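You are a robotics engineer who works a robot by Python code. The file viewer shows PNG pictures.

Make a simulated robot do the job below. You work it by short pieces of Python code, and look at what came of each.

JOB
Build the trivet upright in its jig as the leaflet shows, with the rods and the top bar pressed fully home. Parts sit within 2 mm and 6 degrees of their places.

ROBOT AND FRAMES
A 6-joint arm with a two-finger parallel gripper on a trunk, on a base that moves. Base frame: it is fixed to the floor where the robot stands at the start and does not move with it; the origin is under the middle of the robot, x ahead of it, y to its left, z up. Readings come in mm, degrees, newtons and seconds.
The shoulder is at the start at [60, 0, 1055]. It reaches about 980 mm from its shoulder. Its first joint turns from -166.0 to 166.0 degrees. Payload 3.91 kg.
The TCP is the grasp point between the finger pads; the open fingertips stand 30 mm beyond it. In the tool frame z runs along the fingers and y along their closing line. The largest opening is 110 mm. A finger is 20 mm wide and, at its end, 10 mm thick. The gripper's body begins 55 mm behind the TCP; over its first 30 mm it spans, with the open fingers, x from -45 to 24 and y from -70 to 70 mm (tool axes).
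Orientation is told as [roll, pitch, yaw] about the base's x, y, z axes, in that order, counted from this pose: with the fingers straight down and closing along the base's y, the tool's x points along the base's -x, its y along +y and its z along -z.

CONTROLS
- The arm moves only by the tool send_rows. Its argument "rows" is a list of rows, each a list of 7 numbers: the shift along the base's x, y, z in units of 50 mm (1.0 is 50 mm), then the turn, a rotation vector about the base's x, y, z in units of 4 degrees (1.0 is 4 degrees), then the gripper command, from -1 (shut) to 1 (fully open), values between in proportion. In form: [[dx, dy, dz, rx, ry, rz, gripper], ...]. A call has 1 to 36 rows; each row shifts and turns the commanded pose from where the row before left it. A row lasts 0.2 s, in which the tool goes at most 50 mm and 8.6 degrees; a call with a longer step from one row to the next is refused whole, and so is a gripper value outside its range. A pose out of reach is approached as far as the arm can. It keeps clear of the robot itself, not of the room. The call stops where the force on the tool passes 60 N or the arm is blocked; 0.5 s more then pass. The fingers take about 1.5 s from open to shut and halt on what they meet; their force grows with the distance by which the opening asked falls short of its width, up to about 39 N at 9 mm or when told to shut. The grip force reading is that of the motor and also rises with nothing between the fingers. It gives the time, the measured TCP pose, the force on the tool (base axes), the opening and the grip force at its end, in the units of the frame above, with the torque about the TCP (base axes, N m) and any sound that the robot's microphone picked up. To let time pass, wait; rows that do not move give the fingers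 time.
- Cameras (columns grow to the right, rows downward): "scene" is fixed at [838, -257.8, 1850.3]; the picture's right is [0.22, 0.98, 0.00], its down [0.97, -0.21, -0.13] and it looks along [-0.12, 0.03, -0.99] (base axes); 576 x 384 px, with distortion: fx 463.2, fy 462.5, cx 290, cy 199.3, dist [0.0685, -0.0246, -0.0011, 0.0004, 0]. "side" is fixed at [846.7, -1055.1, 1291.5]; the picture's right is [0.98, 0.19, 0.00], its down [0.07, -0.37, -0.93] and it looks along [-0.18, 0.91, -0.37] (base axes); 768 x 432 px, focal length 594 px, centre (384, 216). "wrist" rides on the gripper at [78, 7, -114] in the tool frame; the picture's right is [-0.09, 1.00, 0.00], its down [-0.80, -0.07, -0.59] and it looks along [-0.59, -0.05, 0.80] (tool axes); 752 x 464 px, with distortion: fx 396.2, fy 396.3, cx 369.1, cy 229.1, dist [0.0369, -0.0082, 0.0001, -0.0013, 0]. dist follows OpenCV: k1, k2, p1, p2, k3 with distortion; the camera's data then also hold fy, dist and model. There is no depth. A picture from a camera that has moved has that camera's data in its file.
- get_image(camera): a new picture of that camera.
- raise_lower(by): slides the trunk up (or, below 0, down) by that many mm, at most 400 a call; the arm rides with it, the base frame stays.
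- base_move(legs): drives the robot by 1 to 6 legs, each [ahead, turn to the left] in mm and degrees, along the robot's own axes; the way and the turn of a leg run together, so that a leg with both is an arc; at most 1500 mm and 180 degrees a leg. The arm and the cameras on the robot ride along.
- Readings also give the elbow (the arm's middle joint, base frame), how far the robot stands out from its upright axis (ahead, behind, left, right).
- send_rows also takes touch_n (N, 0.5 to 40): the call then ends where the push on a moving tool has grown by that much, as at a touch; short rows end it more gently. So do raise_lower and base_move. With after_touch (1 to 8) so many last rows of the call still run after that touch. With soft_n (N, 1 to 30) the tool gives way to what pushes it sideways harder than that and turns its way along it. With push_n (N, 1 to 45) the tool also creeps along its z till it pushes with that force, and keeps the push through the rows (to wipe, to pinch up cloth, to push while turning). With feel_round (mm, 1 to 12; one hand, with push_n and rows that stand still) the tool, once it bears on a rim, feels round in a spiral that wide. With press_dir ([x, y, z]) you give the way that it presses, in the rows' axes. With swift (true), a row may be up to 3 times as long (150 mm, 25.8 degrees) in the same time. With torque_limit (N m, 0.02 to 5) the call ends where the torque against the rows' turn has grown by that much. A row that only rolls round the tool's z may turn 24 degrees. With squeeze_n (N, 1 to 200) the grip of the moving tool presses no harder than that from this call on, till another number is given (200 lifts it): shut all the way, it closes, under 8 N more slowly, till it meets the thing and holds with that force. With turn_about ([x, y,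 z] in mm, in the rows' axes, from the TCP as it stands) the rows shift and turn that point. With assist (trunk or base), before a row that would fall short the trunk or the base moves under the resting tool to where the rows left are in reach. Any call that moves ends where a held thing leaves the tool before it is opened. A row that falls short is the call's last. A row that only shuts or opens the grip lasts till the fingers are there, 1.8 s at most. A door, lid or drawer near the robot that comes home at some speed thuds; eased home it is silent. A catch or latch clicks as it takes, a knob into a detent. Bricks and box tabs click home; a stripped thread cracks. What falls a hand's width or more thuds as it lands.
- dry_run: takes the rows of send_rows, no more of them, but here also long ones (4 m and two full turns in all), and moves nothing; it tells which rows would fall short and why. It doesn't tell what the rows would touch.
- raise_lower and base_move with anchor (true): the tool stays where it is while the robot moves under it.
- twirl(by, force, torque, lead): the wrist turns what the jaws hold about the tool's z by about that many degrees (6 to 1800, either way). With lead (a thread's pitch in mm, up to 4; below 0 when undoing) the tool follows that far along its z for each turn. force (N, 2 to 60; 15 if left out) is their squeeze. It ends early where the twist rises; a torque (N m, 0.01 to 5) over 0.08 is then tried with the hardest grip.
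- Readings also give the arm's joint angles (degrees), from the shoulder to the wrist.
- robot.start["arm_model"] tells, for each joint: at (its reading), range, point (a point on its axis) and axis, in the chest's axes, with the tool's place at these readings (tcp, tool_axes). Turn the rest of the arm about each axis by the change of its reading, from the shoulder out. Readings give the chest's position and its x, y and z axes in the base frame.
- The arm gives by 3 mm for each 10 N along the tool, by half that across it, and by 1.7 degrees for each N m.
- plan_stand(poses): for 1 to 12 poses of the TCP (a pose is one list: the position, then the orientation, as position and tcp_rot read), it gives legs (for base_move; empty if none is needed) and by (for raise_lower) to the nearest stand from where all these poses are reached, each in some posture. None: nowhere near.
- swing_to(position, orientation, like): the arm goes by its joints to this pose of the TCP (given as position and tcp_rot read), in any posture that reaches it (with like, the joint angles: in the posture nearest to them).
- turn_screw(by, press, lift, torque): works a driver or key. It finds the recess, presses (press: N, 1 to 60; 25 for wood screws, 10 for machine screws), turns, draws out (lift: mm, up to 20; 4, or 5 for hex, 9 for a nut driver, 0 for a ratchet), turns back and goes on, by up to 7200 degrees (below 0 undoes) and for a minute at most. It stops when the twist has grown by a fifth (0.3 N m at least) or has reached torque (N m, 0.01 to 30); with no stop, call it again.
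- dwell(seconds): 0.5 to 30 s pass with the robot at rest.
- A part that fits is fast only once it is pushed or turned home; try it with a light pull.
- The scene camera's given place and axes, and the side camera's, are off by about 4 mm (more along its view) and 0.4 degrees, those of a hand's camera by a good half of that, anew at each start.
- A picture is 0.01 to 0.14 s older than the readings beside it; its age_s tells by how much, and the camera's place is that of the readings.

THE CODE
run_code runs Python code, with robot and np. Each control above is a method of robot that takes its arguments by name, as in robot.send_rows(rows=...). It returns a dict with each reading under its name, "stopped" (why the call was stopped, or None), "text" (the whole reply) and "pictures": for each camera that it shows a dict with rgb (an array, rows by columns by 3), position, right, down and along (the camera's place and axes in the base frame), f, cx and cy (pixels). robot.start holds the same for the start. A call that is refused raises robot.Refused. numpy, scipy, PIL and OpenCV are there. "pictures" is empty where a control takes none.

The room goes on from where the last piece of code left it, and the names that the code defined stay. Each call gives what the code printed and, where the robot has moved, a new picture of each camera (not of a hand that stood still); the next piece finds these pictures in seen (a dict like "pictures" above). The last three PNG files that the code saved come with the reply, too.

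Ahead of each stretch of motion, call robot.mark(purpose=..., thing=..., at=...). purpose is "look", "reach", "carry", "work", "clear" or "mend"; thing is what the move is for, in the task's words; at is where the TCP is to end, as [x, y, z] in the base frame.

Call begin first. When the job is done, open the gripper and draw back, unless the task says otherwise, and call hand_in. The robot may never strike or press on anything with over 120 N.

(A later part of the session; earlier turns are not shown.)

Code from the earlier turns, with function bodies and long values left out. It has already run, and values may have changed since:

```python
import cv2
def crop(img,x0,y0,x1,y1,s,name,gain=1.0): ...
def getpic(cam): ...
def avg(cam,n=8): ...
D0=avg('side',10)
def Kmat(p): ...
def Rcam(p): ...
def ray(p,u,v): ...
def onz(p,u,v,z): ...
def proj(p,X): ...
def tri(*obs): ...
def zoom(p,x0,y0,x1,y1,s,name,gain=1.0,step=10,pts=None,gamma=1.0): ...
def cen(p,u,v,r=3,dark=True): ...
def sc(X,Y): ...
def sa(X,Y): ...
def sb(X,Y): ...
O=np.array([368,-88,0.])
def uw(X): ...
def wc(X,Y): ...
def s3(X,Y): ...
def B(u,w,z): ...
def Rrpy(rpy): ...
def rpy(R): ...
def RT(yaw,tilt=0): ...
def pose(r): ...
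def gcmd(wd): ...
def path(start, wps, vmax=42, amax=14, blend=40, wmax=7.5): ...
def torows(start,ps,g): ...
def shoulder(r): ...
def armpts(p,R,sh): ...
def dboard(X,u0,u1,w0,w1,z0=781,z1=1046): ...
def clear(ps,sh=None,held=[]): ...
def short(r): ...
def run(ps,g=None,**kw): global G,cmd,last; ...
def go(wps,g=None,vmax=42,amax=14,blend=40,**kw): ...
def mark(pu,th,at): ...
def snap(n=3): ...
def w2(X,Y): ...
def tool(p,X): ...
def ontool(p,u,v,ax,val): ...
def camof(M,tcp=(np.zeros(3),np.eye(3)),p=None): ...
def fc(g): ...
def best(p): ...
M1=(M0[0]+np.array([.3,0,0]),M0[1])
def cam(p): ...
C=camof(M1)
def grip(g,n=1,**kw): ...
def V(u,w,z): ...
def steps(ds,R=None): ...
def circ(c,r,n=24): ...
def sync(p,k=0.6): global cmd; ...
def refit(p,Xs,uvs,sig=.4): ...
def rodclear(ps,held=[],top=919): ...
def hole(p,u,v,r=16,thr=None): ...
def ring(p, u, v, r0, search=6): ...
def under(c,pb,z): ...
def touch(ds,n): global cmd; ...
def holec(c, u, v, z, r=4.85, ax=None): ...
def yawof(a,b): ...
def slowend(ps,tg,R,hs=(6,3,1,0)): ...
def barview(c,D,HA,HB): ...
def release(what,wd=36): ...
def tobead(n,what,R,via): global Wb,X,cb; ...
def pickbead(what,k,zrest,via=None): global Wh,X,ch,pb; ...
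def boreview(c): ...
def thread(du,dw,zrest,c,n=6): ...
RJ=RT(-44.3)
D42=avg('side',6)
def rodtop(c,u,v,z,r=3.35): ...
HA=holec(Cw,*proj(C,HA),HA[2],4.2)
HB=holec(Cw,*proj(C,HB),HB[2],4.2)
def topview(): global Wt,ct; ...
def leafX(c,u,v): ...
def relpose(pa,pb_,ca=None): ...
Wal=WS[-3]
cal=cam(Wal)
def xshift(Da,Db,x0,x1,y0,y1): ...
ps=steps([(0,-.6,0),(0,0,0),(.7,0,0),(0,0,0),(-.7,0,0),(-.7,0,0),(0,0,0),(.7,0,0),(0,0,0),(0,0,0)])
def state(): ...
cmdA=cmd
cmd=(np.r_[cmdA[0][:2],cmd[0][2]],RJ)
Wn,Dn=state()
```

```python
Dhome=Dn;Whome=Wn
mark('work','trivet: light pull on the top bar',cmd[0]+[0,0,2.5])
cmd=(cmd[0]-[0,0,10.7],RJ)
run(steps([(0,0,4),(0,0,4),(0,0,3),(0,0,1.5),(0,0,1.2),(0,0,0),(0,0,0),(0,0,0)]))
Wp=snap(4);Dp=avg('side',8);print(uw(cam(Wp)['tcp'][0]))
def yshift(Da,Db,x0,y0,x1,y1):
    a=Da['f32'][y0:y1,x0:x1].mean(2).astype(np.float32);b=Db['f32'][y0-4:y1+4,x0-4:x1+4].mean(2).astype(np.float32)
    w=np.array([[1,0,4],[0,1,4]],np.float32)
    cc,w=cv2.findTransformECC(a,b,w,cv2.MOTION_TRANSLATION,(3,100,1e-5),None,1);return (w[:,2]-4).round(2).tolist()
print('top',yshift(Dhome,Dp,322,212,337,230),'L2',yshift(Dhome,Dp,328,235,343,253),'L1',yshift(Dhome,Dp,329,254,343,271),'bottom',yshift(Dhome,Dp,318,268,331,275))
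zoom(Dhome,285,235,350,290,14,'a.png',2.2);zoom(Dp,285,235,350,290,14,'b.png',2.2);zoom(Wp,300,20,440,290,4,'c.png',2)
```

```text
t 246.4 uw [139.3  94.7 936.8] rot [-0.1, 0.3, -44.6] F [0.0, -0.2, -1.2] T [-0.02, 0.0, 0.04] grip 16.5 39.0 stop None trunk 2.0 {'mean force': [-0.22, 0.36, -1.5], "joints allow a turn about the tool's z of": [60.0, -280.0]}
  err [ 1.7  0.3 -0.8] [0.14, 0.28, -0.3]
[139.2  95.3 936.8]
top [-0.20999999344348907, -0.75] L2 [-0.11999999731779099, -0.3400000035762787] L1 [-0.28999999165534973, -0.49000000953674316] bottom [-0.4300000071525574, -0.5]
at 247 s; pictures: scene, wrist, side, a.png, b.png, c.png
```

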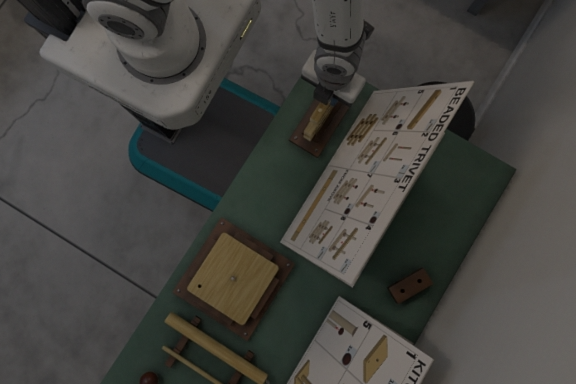

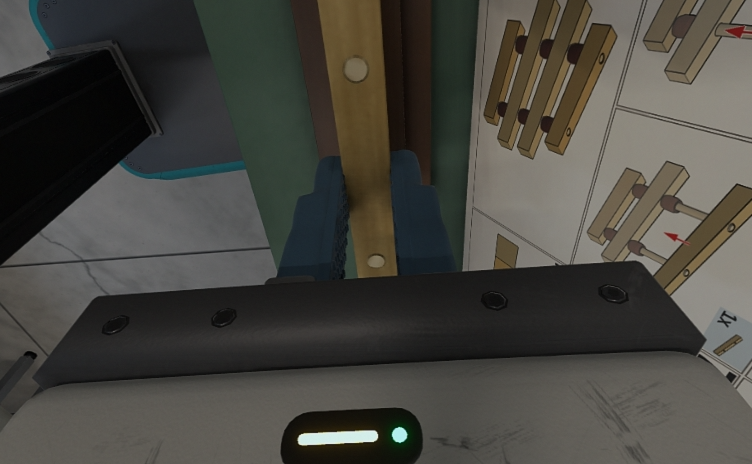

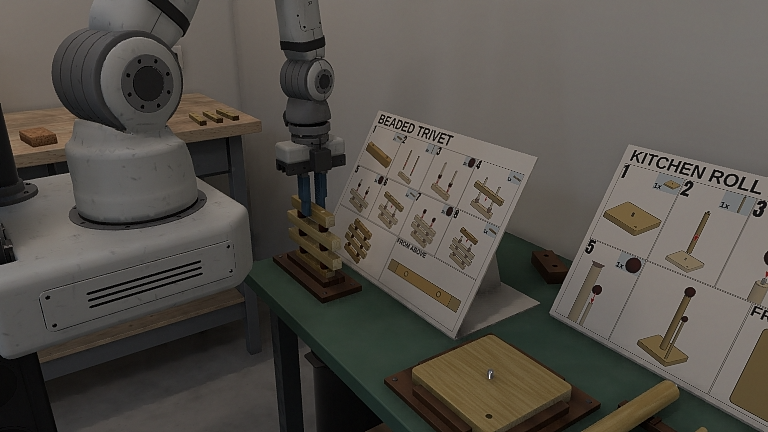

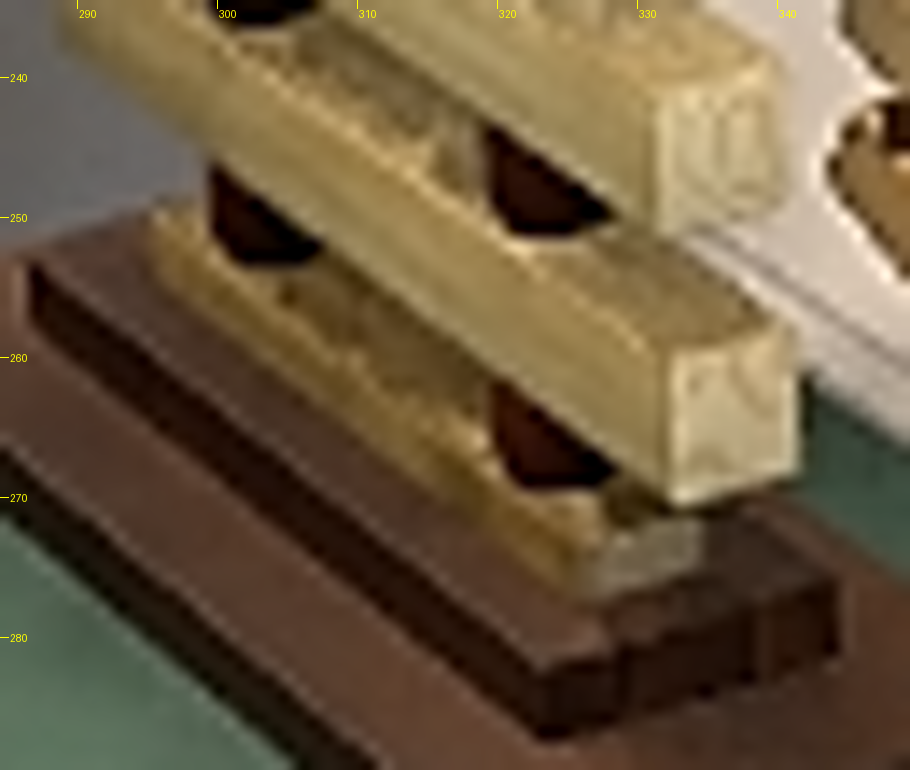

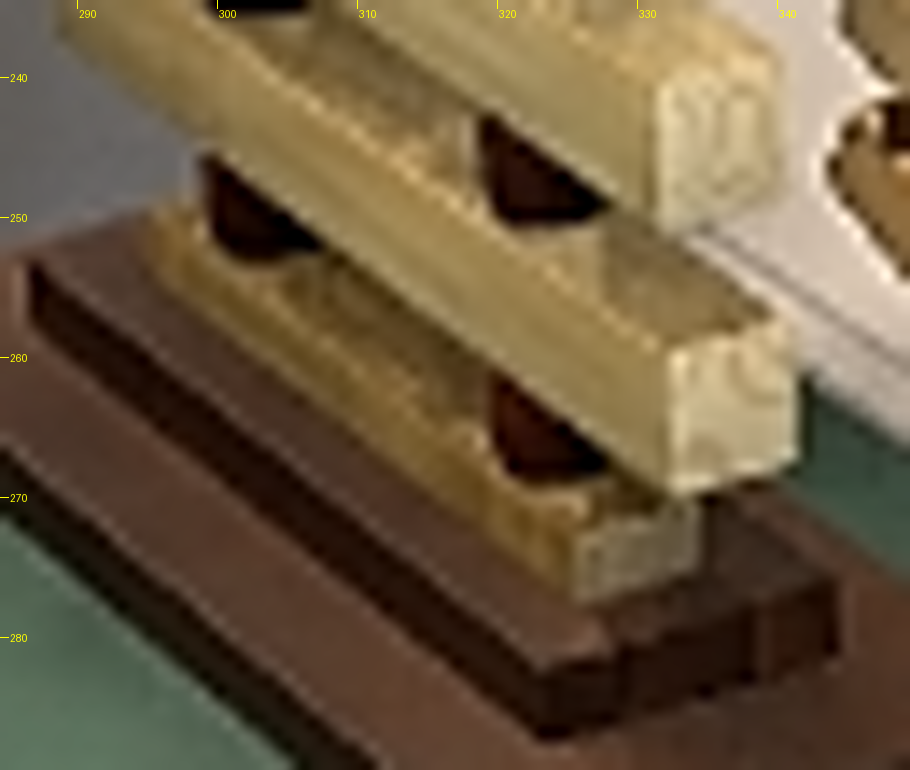

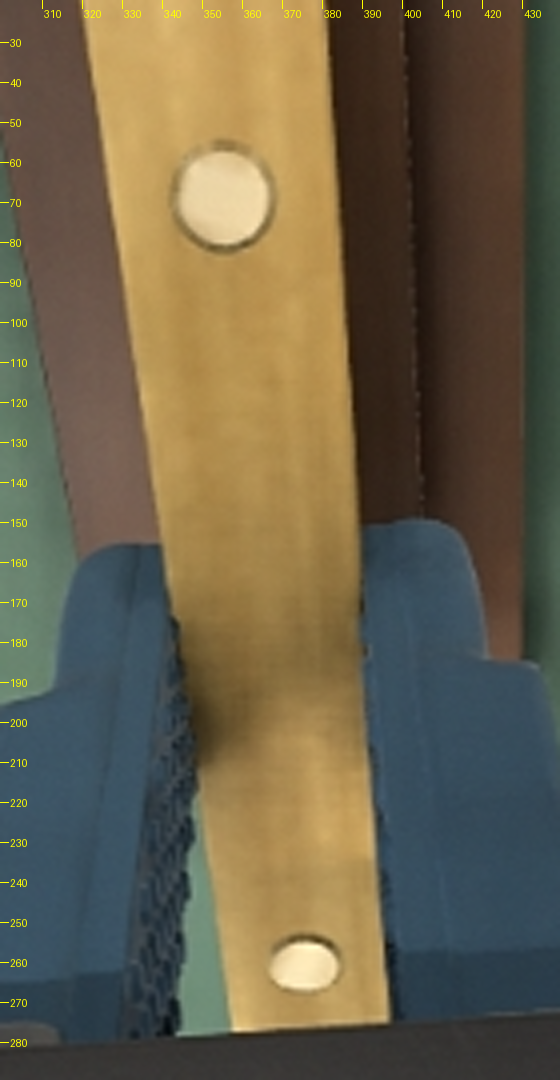

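```python
mark('carry','trivet: set back down in the jig',cmd[0]-[0,0,2.6])
run(steps([(0,0,-1.3),(0,0,-1.3),(0,0,0),(0,0,0)]))
end=B(150,110,1090)
mark('clear','trivet',end)
run(steps([(0,0,0),(0,0,0)]),gcmd(50))
ps=path(cmd,[(cmd[0]+[0,0,60],RJ),(end,RJ)],amax=10);clear(ps)
run(ps,1.0)
Wf=snap(5);Df=avg('side',8);Sf=avg('scene',6)
print('top',yshift(Dhome,Df,322,212,337,230),'L2',yshift(Dhome,Df,328,235,343,253),'L1',yshift(Dhome,Df,329,254,343,271),'bottom',yshift(Dhome,Df,318,268,331,275))
print('leaflet',yshift(D0,Df,440,150,540,240),'leaflet2',yshift(D0,Df,620,150,740,260),'stand',yshift(D0,Df,528,268,566,288),'other base',yshift(D0,Df,400,340,580,420))
zoom(Df,265,180,370,310,8,'a.png',2);zoom(Wf,300,0,440,200,5,'b.png',1.8);zoom(Sf,130,40,530,384,2.6,'c.png',2.2,step=50)
```

```text
t 247.5 uw [139.1  94.5 934.9] rot [0.0, 0.3, -44.5] F [0.8, 0.7, 4.2] T [-0.06, -0.15, -0.01] grip 16.5 38.8 stop None trunk 2.0 {'mean force': [-0.58, 0.87, 3.35], "joints allow a turn about the tool's z of": [70.0, -280.0]}
  err [ 1.5  0.1 -0.1] [0.21, 0.21, -0.2]
t 249.1 uw [138.9  94.8 934.8] rot [-0.1, 0.2, -44.5] F [0.9, 0.7, 0.5] T [0.0, -0.02, -0.02] grip 49.6 0.1 stop None trunk 2.0 {'mean force': [-0.07, -0.12, -0.02], "joints allow a turn about the tool's z of": [60.0, -280.0]}
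  err [ 1.4  0.4 -0.2] [0.07, 0.21, -0.2]
reach 327 355 {}
t 251.1 uw [ 152.2  111.3 1090.1] rot [-0.2, 0.2, -44.0] F [-0.1, 0.2, -0.4] T [0.01, -0.01, -0.02] grip 110.0 0.0 stop None trunk 2.0 {"joints allow a turn about the tool's z of": [60.0, -280.0]}
  err [2.2 1.3 0.1] [-0.0, 0.28, 0.3]
top [-0.5400000214576721, -0.12999999523162842] L2 [-0.49000000953674316, 0.07999999821186066] L1 [-0.3100000023841858, -0.07000000029802322] bottom [-0.4300000071525574, -0.019999999552965164]
leaflet [0.0, 0.0] leaflet2 [0.0, -0.0] stand [0.029999999329447746, -0.009999999776482582] other base [-0.019999999552965164, 0.019999999552965164]
at 251 s; pictures: scene, wrist, side, a.png, b.png, c.png
```

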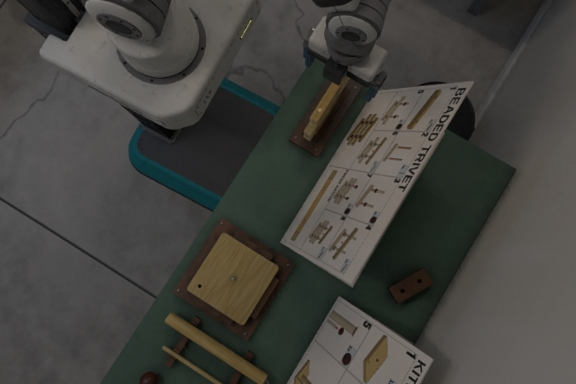

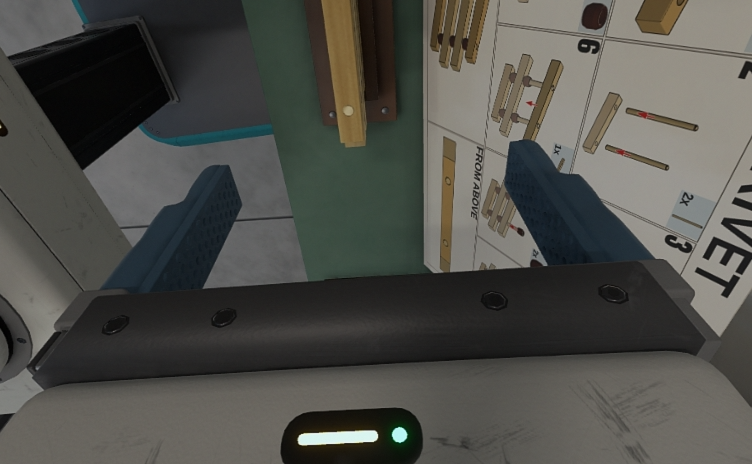

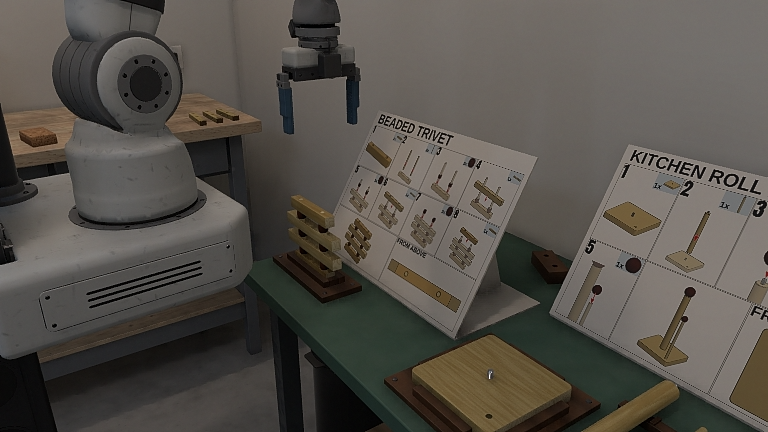

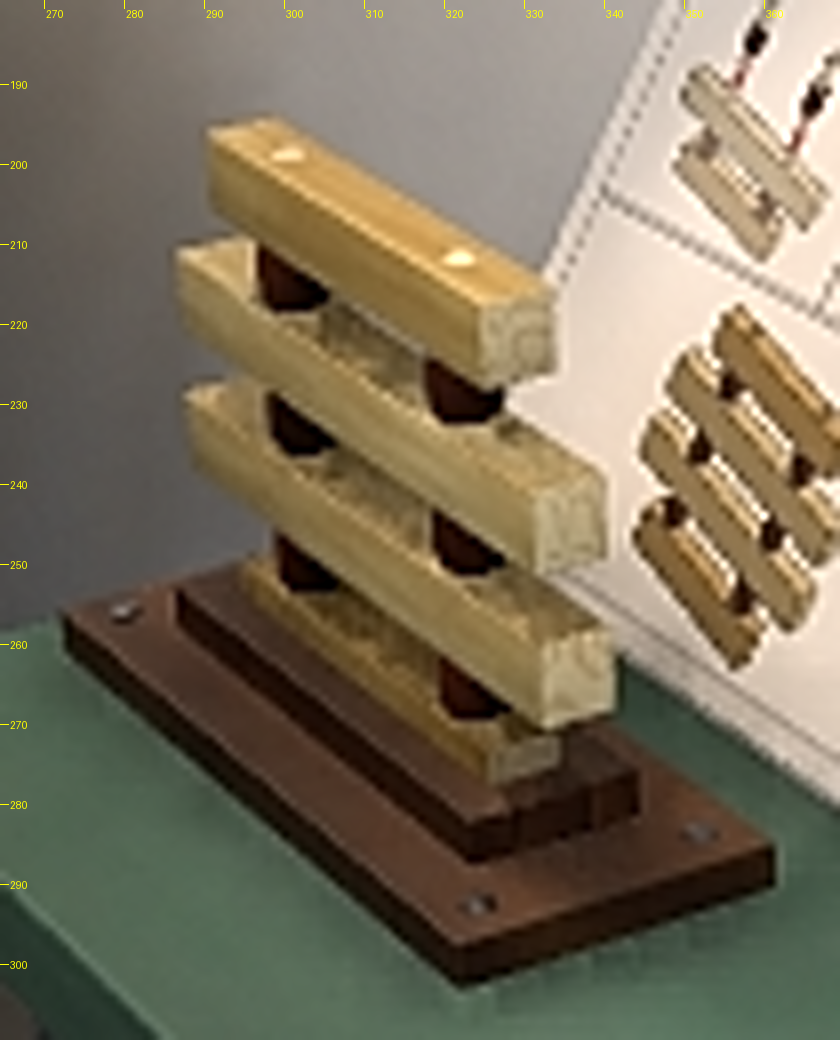

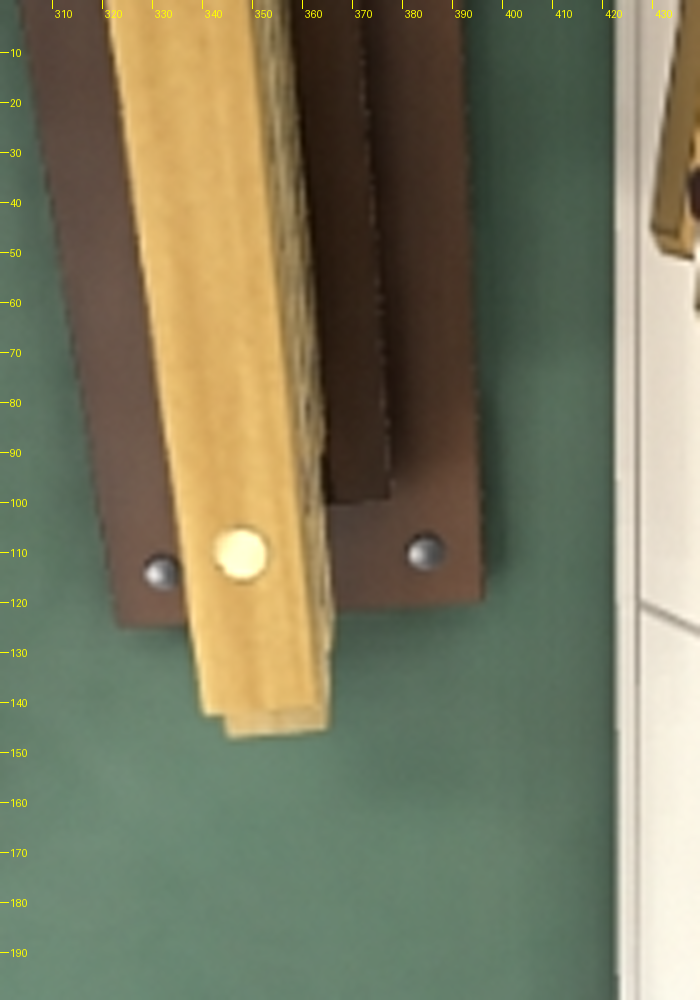

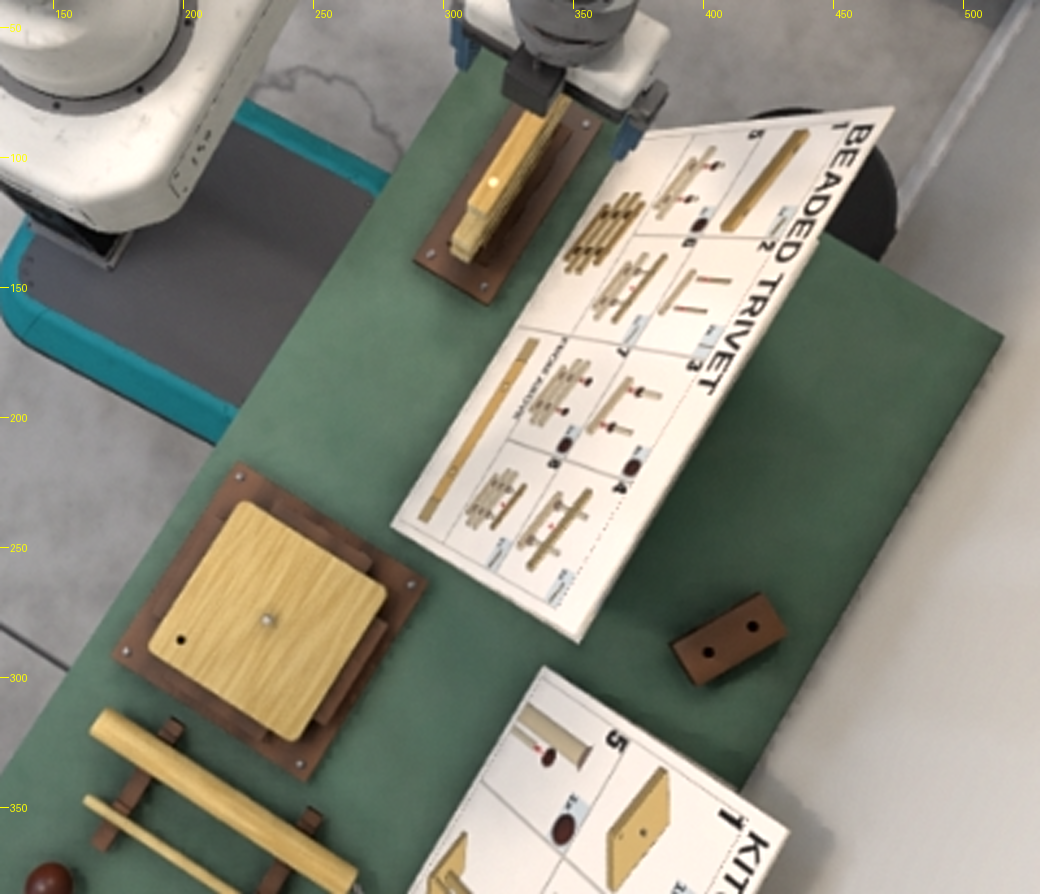

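Request:
hand_in()

```text
Handed in.
```

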